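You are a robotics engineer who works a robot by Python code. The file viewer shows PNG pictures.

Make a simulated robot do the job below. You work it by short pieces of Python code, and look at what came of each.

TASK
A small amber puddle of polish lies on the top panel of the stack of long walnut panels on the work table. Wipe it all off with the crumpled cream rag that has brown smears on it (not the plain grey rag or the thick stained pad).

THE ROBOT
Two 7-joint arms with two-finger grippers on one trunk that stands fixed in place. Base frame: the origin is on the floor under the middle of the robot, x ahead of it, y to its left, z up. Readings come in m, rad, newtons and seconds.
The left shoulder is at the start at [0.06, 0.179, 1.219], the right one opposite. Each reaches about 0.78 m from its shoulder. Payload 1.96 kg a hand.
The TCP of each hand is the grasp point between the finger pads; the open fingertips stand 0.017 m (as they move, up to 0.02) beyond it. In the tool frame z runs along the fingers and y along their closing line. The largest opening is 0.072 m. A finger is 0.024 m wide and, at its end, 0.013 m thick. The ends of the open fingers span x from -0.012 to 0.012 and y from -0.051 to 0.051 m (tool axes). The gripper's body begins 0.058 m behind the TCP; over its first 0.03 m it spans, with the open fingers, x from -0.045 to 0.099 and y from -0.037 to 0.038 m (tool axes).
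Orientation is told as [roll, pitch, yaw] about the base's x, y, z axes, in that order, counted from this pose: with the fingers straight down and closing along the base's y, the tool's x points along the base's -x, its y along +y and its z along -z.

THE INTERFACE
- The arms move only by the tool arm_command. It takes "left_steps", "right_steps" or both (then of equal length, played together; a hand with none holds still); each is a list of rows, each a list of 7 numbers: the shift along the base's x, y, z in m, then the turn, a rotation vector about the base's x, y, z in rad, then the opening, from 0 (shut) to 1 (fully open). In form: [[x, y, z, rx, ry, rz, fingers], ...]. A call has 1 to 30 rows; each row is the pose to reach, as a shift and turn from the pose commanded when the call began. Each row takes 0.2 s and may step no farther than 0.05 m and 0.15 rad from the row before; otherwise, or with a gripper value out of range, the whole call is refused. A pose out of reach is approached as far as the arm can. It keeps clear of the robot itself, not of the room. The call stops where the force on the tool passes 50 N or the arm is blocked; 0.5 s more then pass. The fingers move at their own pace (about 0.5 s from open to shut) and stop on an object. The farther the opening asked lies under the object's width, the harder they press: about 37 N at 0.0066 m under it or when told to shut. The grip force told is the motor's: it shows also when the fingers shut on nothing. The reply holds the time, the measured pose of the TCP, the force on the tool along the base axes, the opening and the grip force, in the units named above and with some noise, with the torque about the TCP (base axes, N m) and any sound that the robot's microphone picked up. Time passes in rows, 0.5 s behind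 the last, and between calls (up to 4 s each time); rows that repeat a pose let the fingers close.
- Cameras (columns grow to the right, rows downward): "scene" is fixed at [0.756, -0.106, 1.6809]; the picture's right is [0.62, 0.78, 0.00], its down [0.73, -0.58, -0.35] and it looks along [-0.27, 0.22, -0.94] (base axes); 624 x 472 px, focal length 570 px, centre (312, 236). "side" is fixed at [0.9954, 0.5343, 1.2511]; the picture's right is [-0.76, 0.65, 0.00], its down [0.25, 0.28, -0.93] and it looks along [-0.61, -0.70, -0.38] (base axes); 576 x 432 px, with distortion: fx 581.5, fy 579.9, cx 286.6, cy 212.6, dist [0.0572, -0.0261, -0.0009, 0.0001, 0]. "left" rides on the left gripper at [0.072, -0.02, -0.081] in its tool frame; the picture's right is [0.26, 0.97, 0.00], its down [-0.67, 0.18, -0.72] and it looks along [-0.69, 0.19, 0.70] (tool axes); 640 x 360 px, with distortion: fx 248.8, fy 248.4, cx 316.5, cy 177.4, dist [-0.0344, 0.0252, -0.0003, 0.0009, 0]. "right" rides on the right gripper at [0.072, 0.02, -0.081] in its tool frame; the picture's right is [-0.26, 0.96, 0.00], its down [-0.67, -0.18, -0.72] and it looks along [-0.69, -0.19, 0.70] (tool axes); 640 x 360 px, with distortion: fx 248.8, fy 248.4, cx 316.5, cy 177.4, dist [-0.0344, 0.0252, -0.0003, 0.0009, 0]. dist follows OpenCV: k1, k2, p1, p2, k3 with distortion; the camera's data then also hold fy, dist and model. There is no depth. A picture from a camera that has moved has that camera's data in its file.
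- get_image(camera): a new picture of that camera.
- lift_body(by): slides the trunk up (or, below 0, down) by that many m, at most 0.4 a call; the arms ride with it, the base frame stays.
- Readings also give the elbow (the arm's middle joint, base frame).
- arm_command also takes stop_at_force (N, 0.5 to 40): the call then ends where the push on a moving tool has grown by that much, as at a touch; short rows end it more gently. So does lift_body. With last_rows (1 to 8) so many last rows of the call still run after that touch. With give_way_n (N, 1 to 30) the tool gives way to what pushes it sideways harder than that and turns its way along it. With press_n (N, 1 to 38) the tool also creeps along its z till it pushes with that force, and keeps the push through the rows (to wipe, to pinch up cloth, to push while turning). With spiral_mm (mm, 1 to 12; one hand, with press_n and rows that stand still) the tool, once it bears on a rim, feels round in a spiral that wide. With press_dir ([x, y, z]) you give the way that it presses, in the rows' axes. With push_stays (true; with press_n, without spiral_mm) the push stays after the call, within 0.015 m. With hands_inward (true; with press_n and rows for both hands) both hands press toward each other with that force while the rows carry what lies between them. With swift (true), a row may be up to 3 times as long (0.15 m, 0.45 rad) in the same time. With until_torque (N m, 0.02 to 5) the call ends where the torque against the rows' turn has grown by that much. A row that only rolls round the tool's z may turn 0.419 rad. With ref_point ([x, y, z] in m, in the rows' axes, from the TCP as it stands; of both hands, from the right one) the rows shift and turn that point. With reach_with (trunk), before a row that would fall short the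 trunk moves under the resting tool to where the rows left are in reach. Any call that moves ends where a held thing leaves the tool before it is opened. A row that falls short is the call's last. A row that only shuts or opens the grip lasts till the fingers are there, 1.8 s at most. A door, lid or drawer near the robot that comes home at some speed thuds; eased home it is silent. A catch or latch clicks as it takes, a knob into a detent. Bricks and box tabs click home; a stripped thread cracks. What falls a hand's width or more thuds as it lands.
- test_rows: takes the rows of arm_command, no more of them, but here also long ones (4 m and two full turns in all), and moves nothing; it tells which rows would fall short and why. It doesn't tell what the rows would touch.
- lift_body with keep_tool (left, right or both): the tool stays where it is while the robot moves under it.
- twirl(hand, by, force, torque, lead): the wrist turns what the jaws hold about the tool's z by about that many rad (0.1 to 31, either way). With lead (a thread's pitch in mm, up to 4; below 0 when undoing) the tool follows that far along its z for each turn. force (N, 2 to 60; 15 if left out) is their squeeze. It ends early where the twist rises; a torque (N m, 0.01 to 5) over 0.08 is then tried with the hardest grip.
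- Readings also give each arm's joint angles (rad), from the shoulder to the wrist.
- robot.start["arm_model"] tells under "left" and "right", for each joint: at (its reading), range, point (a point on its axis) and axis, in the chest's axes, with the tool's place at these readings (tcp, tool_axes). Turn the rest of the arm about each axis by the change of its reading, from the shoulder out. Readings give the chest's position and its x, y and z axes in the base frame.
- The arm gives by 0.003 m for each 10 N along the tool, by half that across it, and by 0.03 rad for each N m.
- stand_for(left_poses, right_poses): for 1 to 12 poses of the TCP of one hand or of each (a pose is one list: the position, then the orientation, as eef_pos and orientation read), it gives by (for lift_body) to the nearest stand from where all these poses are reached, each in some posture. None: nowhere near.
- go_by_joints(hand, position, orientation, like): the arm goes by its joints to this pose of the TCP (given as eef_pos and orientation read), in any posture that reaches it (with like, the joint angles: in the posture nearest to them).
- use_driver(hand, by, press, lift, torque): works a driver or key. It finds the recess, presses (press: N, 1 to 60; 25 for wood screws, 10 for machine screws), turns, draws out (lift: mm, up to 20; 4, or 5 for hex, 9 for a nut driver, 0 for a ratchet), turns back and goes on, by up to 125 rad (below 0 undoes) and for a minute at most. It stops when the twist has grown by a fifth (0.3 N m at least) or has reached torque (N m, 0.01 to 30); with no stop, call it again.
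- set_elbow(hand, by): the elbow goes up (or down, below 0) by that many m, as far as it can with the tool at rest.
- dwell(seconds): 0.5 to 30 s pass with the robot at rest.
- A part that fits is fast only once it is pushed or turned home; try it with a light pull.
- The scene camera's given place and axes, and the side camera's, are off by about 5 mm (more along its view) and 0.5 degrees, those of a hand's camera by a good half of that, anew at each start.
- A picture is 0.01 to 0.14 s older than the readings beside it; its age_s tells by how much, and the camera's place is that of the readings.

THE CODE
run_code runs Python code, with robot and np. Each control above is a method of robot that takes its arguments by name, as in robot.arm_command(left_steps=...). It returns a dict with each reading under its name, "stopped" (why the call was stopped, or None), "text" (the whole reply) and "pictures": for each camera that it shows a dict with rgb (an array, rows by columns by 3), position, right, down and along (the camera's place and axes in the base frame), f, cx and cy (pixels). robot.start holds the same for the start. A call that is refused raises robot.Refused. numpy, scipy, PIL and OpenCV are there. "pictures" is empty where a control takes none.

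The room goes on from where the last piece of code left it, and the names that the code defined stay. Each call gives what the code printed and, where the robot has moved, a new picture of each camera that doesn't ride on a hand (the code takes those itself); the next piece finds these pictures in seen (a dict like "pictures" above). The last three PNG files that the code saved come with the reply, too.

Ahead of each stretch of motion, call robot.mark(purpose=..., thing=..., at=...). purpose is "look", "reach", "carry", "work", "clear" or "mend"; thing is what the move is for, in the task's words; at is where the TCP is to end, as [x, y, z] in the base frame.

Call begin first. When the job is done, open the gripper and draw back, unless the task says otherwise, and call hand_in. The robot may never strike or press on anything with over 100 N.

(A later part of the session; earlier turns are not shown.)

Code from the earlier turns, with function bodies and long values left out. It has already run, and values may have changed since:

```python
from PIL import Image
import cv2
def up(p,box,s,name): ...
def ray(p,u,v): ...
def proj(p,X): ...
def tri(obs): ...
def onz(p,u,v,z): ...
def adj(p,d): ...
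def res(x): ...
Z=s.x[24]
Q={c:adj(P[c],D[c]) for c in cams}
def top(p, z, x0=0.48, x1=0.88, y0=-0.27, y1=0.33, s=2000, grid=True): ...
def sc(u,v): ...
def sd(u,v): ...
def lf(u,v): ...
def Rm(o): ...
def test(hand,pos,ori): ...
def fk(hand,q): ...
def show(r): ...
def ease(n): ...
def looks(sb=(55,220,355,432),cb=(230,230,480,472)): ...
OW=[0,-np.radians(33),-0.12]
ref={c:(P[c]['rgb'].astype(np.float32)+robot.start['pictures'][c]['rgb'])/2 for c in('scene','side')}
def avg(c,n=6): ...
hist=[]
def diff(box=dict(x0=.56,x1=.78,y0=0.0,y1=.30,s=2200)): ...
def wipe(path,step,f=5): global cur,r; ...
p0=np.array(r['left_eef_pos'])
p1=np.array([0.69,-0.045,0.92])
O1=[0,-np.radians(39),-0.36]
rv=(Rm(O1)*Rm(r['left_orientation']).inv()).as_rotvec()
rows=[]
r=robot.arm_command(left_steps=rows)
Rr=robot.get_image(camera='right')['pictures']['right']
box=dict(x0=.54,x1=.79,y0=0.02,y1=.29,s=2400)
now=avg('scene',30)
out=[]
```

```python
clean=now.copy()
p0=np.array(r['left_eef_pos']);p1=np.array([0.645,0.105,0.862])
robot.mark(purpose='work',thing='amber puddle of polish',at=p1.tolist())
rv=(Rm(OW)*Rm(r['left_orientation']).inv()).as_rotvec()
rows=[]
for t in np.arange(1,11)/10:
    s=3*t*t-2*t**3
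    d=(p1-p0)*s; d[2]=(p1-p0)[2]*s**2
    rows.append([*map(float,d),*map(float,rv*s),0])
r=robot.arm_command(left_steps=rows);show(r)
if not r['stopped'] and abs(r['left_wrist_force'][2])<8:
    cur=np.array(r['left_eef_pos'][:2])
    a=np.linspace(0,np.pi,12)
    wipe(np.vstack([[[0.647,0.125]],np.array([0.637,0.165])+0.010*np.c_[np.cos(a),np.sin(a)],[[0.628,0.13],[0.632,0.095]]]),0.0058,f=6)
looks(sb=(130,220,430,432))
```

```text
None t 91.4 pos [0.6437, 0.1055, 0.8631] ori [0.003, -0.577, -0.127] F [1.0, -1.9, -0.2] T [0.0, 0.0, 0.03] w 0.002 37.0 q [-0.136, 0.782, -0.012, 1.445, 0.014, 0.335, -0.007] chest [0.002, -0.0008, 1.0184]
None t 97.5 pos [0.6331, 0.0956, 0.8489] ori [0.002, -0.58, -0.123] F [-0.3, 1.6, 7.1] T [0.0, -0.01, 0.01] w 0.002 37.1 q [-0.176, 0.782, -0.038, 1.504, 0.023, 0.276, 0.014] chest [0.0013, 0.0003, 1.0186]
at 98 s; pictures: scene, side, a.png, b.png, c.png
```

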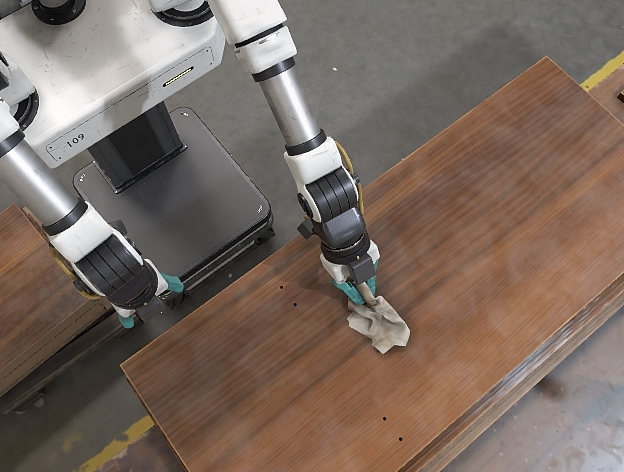

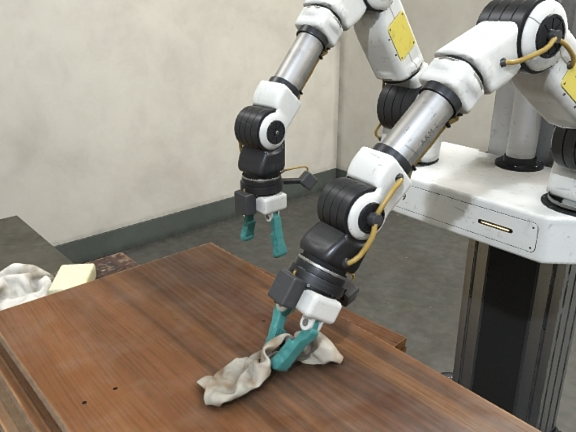

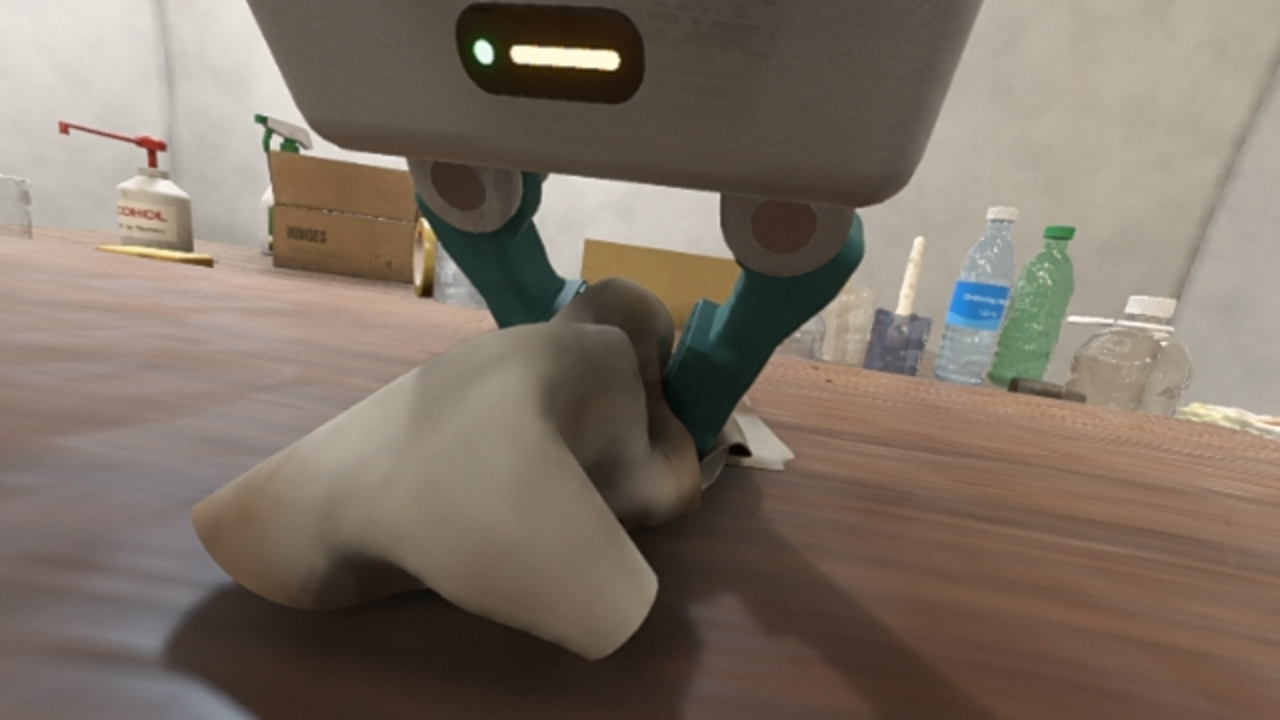

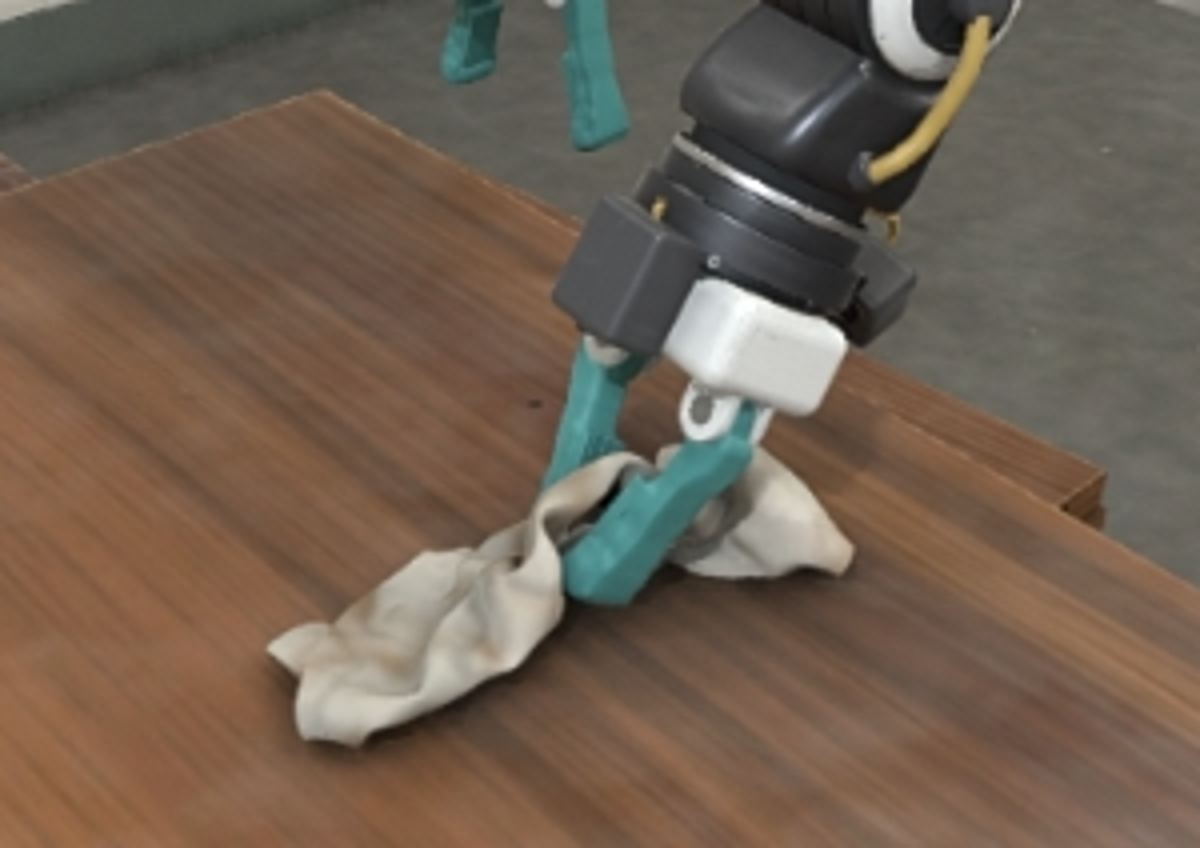

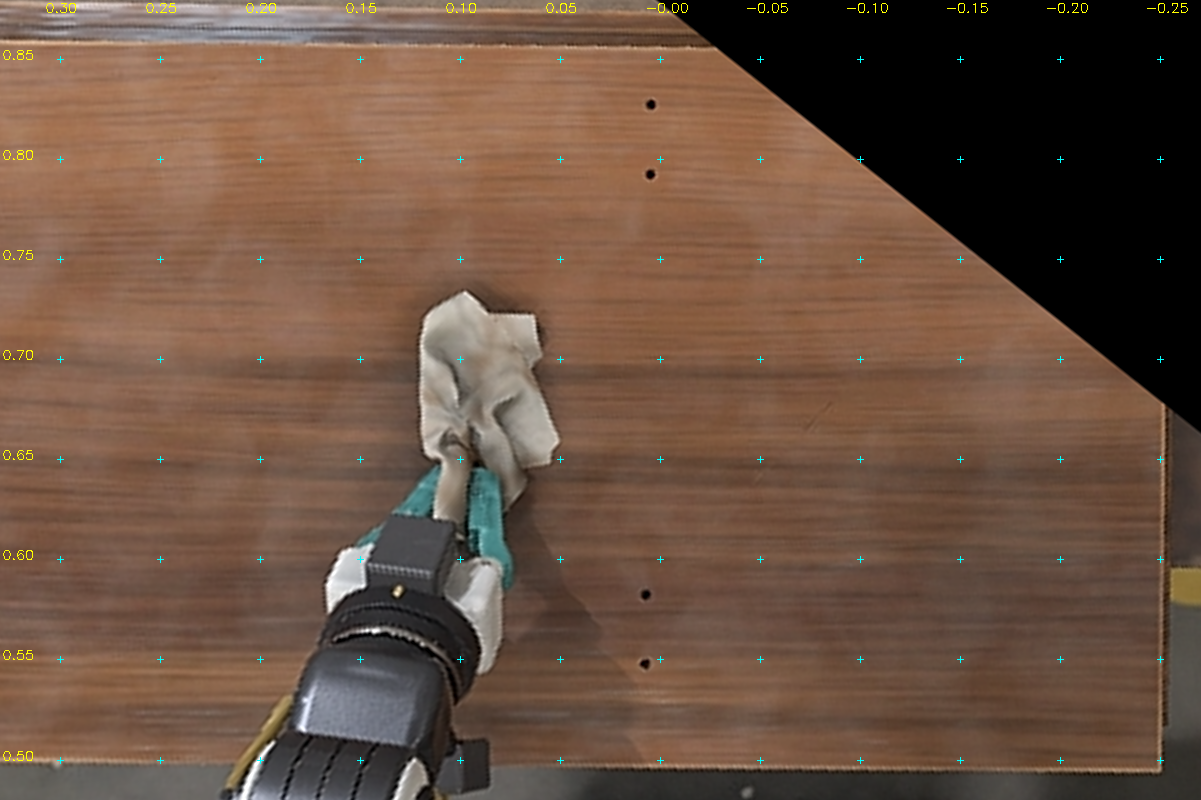

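```python
def fine(n=14):
    box=dict(x0=.58,x1=.75,y0=0.06,y1=.23,s=3600)
    a=avg('scene',n)
    A,B,Cc=[top(dict(Q['scene'],rgb=i),Z,grid=False,**box) for i in (a,ref['scene'],clean)]
    xs=box['x1']-np.arange(A.shape[0])/box['s'];ys=box['y1']-np.arange(A.shape[1])/box['s']
    X,Y=np.meshgrid(xs,ys,indexing='ij');m=(np.hypot(X-.668,Y-.145)<.03)&(Y>.13)
    Ag,Bg,Cg=[cv2.GaussianBlur(i,(0,0),3).mean(-1) for i in (A,B,Cc)]
    d=np.log(np.maximum(Ag,1)/Cg);w=(abs(d)<.25).astype(np.float32)
    d=d-cv2.GaussianBlur(d*w,(0,0),25)/np.maximum(cv2.GaussianBlur(w,(0,0),25),1e-3)
    M=np.stack([Ag,np.ones_like(X),X,Y,X*Y,Y*Y],-1);co=np.linalg.lstsq(M[m],Bg[m],rcond=None)[0]
    di=(M@co-Bg)/co[0]/Ag
    Image.fromarray(np.hstack([np.clip(128+k*1500,0,255).astype(np.uint8) for k in (d,di)])).save('d.png')
fine()
```

```text
at 103 s; pictures: d.png
```

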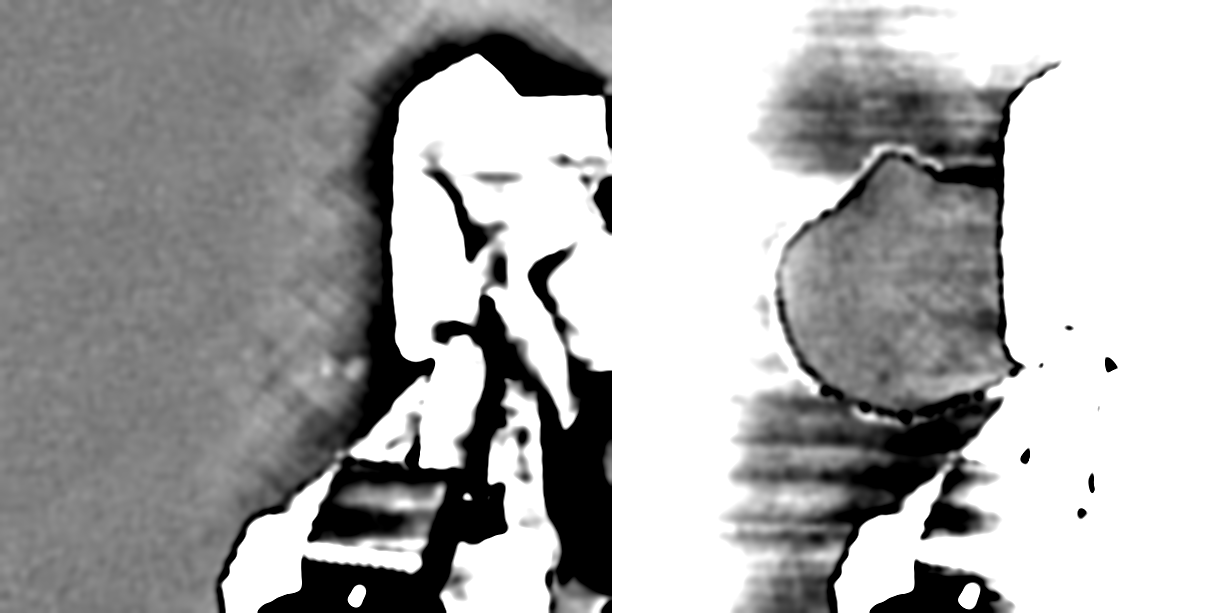

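```python
p0=np.array(r['left_eef_pos']);p1=np.array([0.711,-0.084,0.856]);O1=[0,-np.radians(41),-0.385]
robot.mark(purpose='carry',thing='crumpled cream rag with brown smears',at=p1.tolist())
rv=(Rm(O1)*Rm(r['left_orientation']).inv()).as_rotvec()
rows=[]
for t in np.arange(1,17)/16:
    s=3*t*t-2*t**3
    d=(p1-p0)*s; d[2]+=0.06*np.sin(np.pi*t)+0.002*s
    rows.append([*map(float,d),*map(float,rv*s),0])
tt=robot.test_rows(left_steps=rows)['text'];print(tt)
r=robot.arm_command(left_steps=rows);show(r)
looks(sb=(40,200,340,432));fine()
```

```text
every row is in reach
None t 107.1 pos [0.7093, -0.0835, 0.8563] ori [0.003, -0.71, -0.387] F [0.8, -0.6, -0.8] T [-0.01, 0.03, 0.02] w 0.002 36.3 q [-0.38, 1.267, 0.014, 0.627, -0.024, 0.536, 0.009] chest [0.0015, -0.0004, 1.0195]
at 110 s; pictures: scene, side, b.png, c.png, d.png
```

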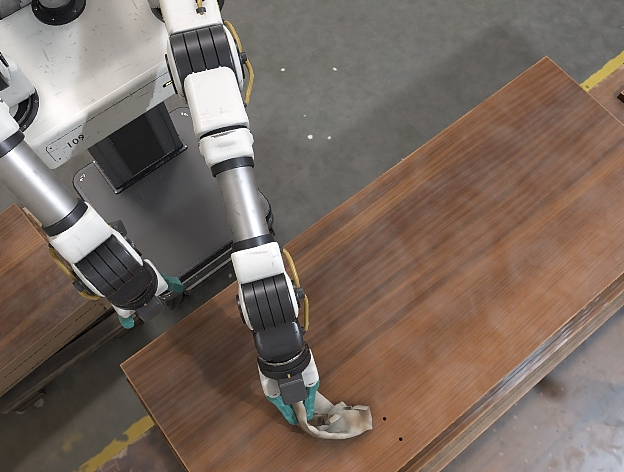

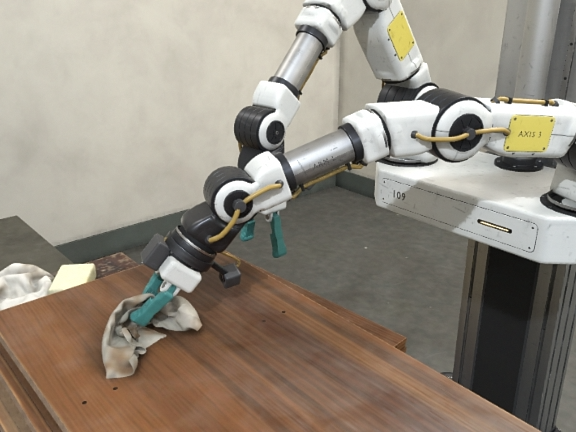

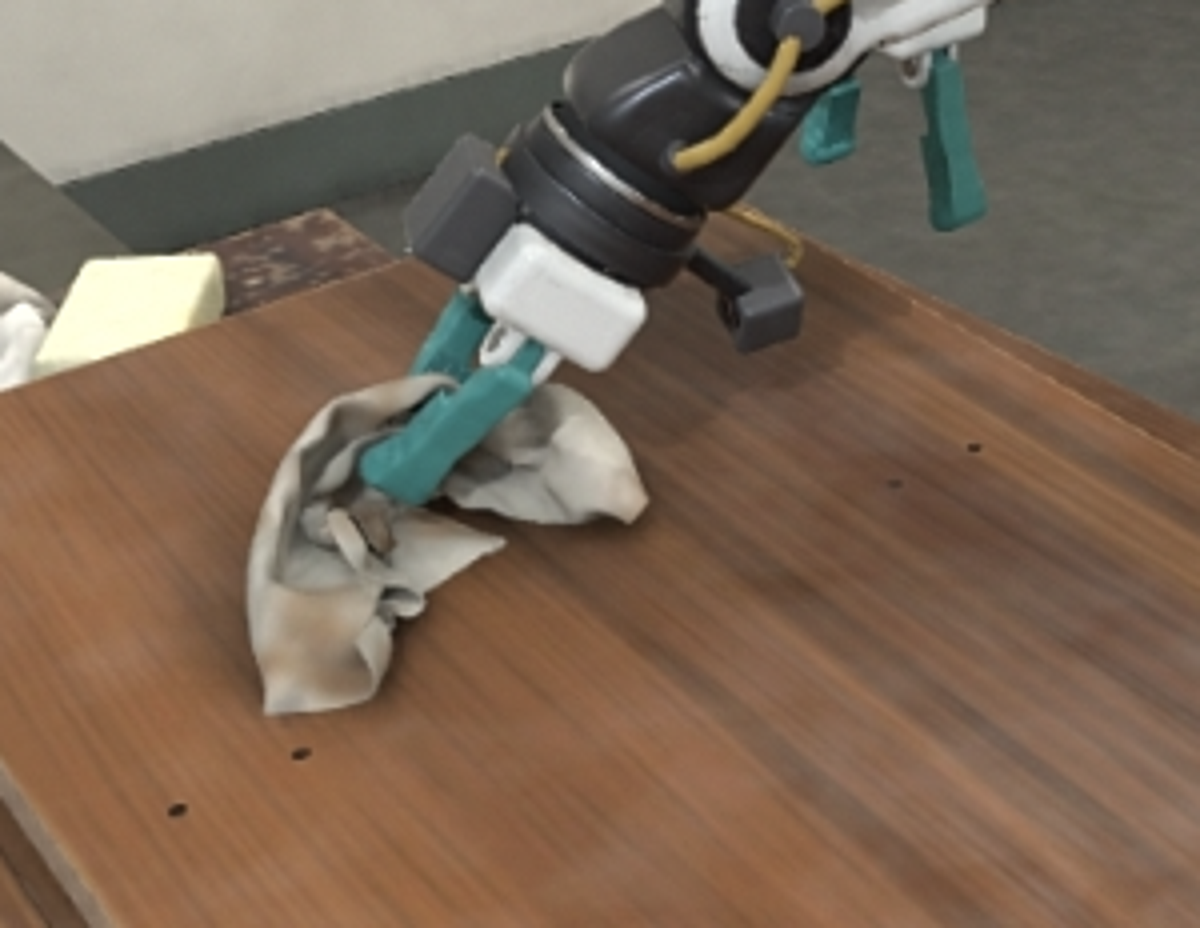

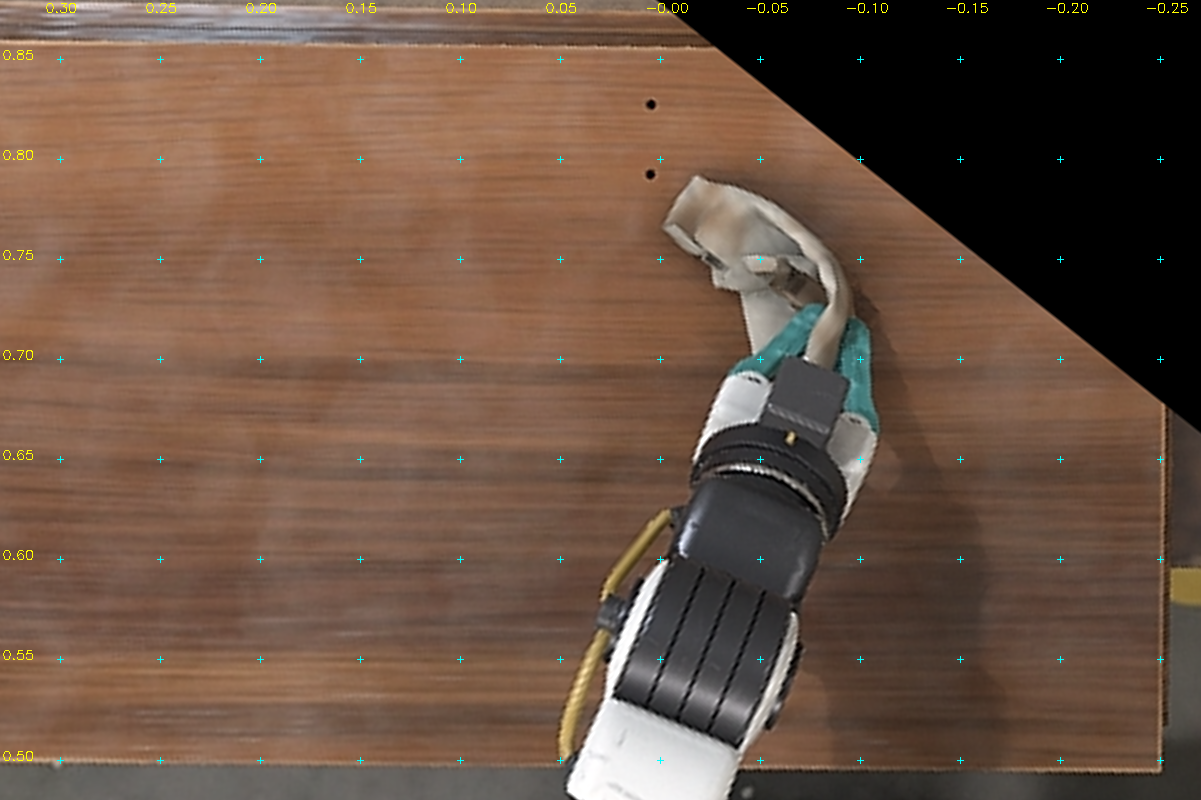

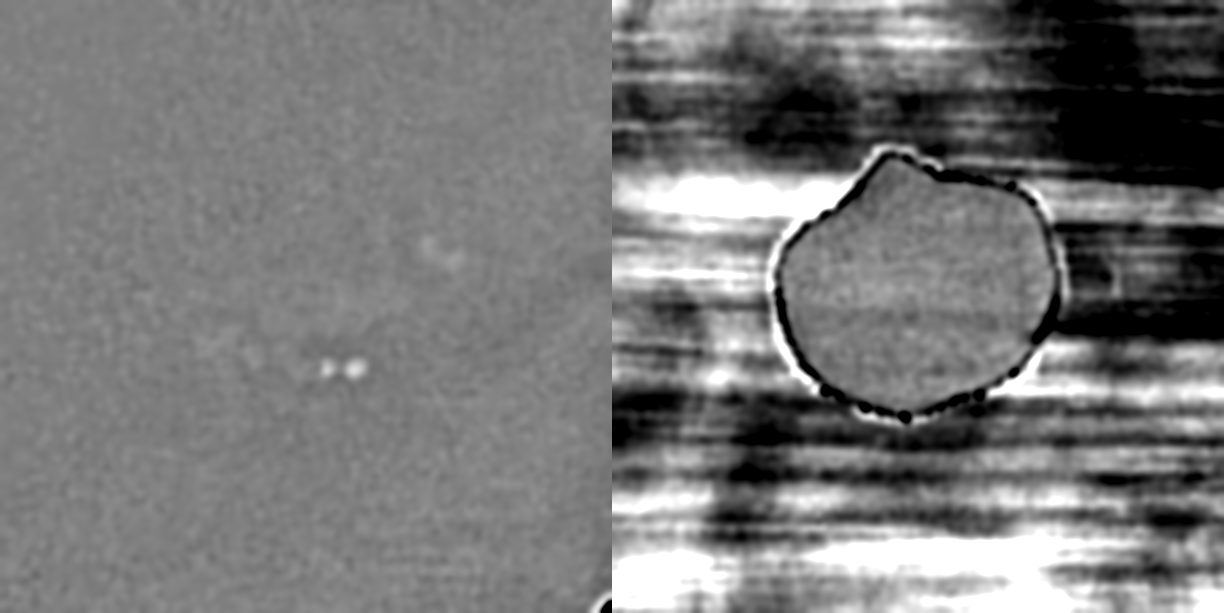

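```python
p0=np.array(r['left_eef_pos']);dd=np.array([-0.12,0.09,0.13])
robot.mark(purpose='clear',thing='crumpled cream rag with brown smears',at=(p0+dd).tolist())
rows=[[0,0,0,0,0,0,1]]
for t in np.arange(1,10)/9:
    s=3*t*t-2*t**3
    rows.append([float(dd[0]*s**1.6),float(dd[1]*s**2),float(dd[2]*s**0.8),0,0,0,1])
print(robot.test_rows(left_steps=rows)['text'])
r=robot.arm_command(left_steps=rows);show(r);print(r['text'].split('chest axes')[1])
looks(sb=(40,200,340,432));diff(dict(x0=.5,x1=.86,y0=-.2,y1=.3,s=1300))
```

```text
every row is in reach
None t 113.0 pos [0.5906, 0.0047, 0.9847] ori [0.003, -0.714, -0.387] F [-1.0, 0.1, -0.1] T [0.02, 0.02, 0.01] w 0.0718 0.2 q [-0.206, 0.426, 0.115, 1.656, 0.035, 0.347, -0.122] chest [0.0011, -0.0001, 1.0195]
: [[1.0, 0.0, -0.0021], [0.0, 1.0, 0.0004], [0.0021, -0.0004, 1.0]]
at 113 s; pictures: scene, side, b.png, c.png, d.png
```

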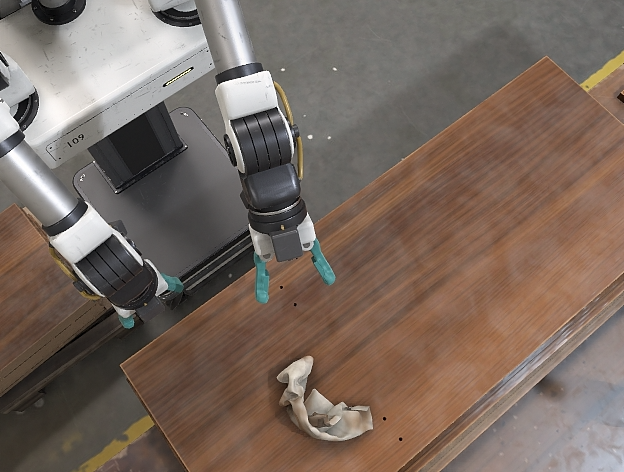

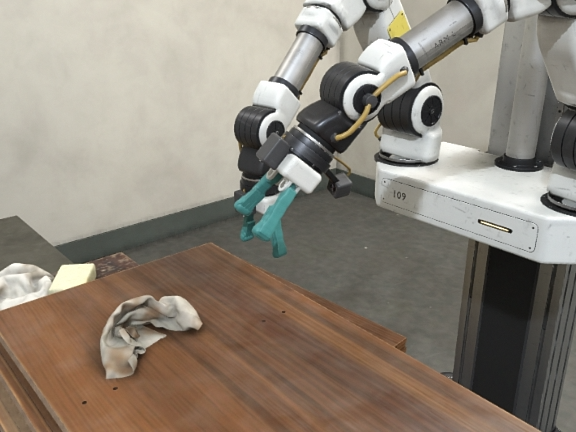

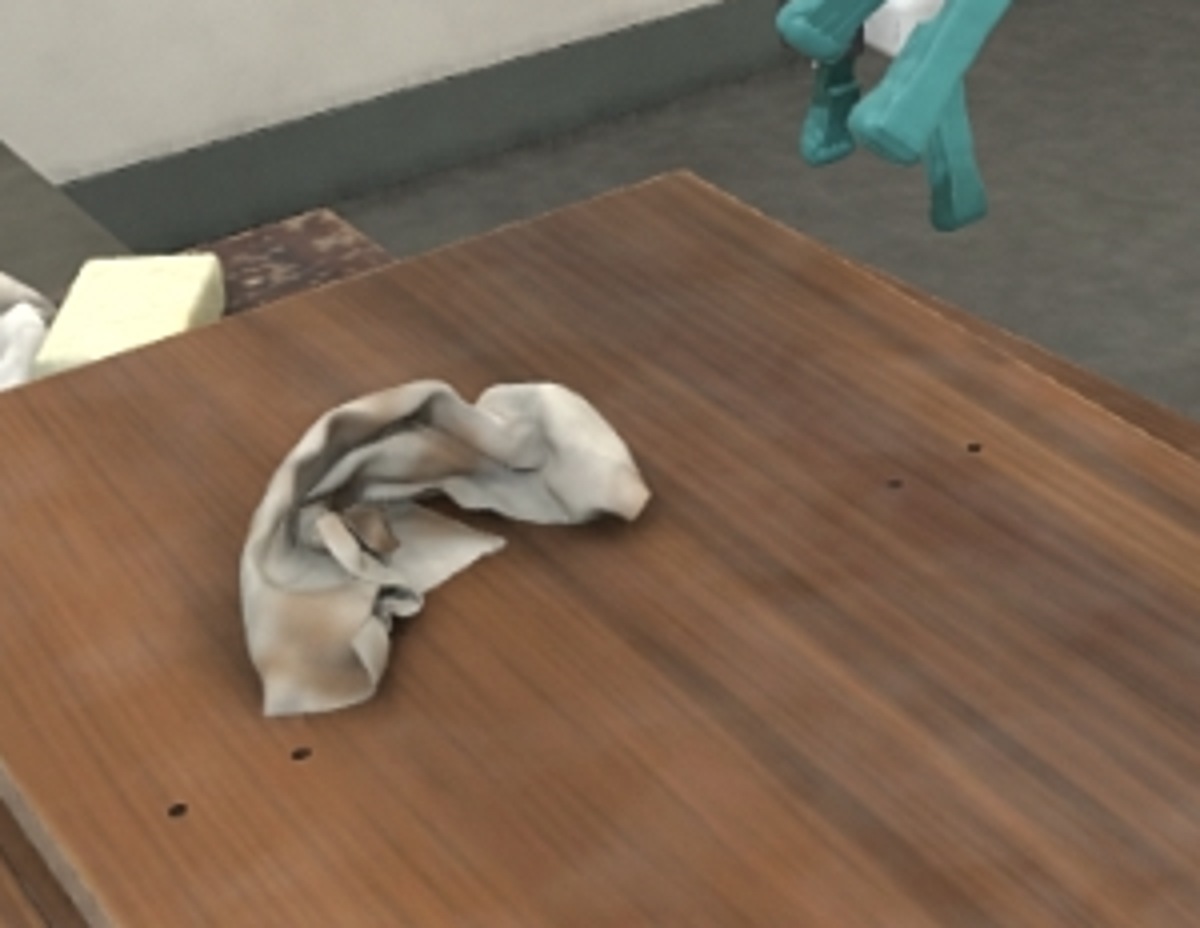

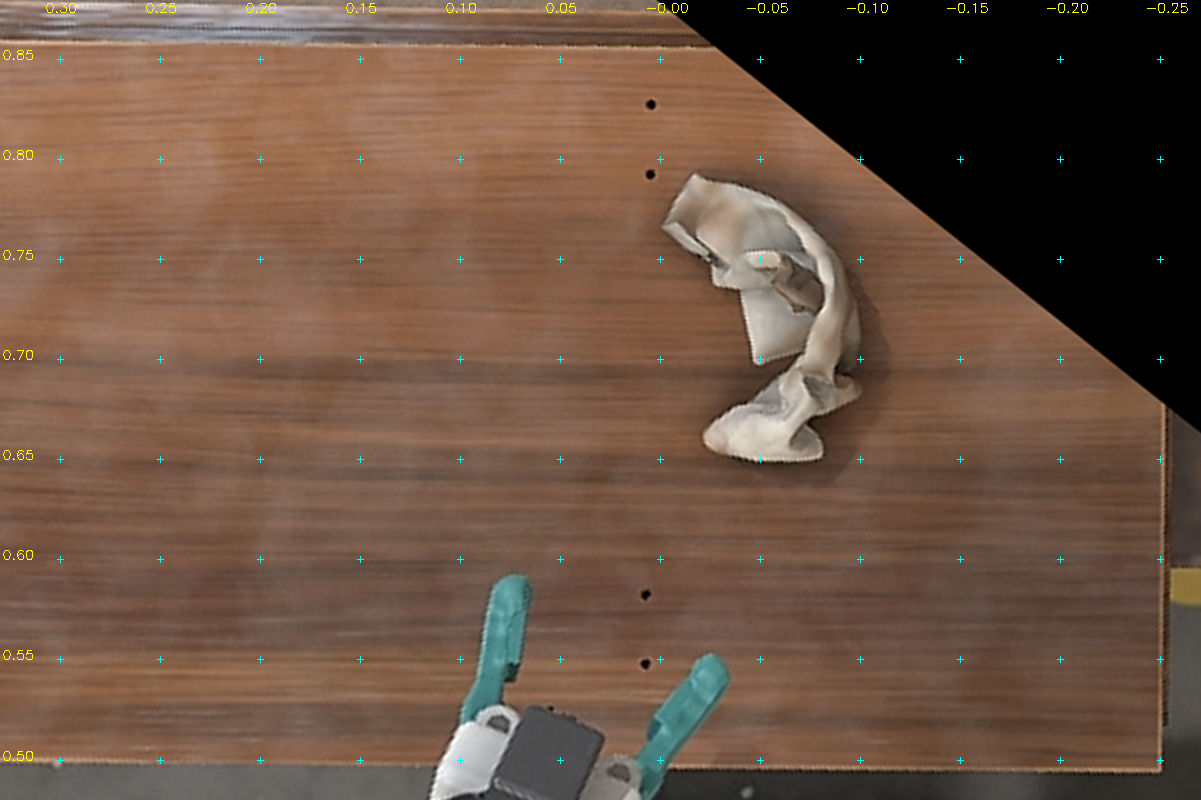

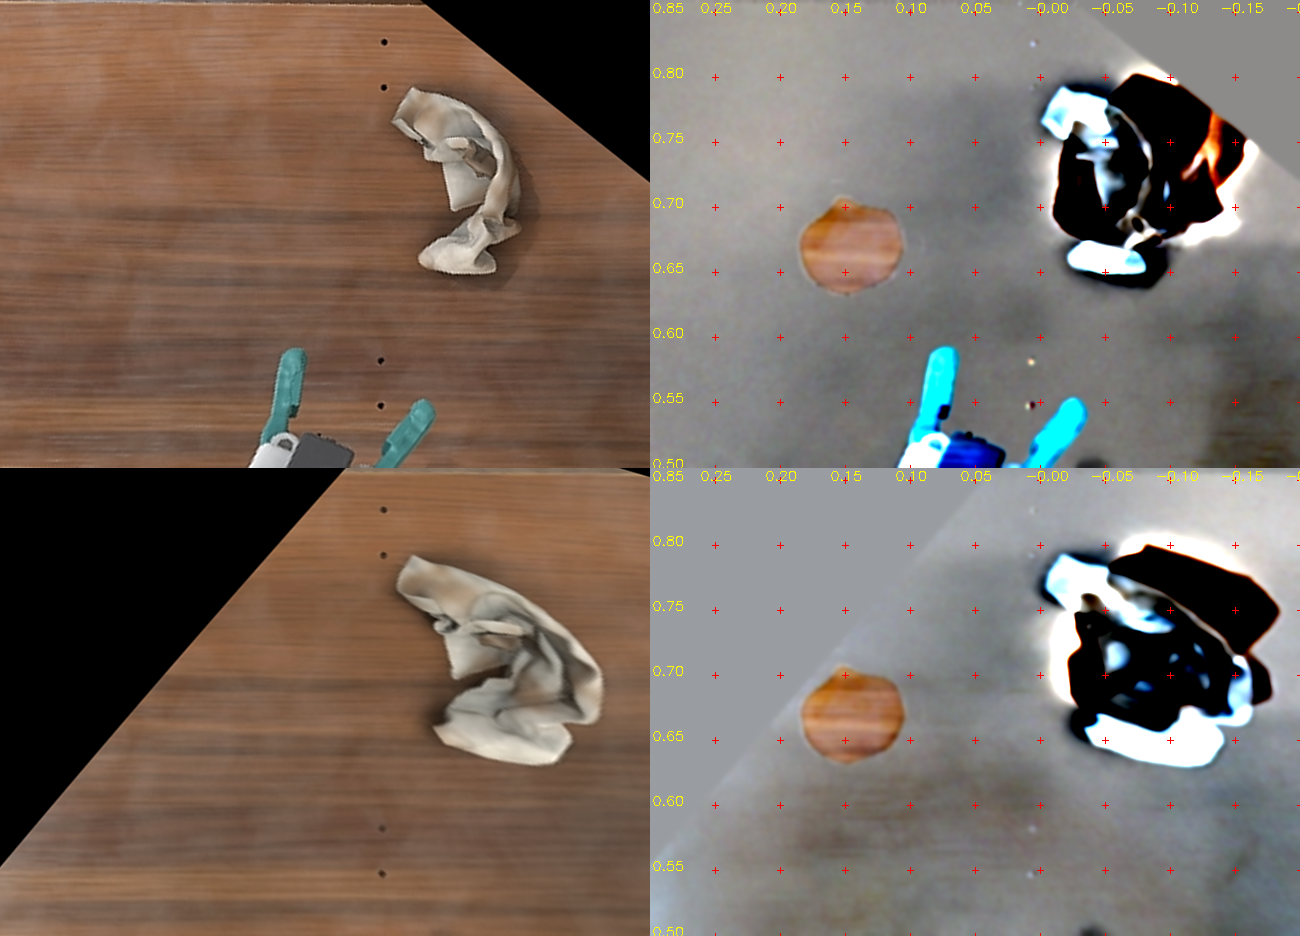

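Request:
hand_in()

```text
Handed in.
```

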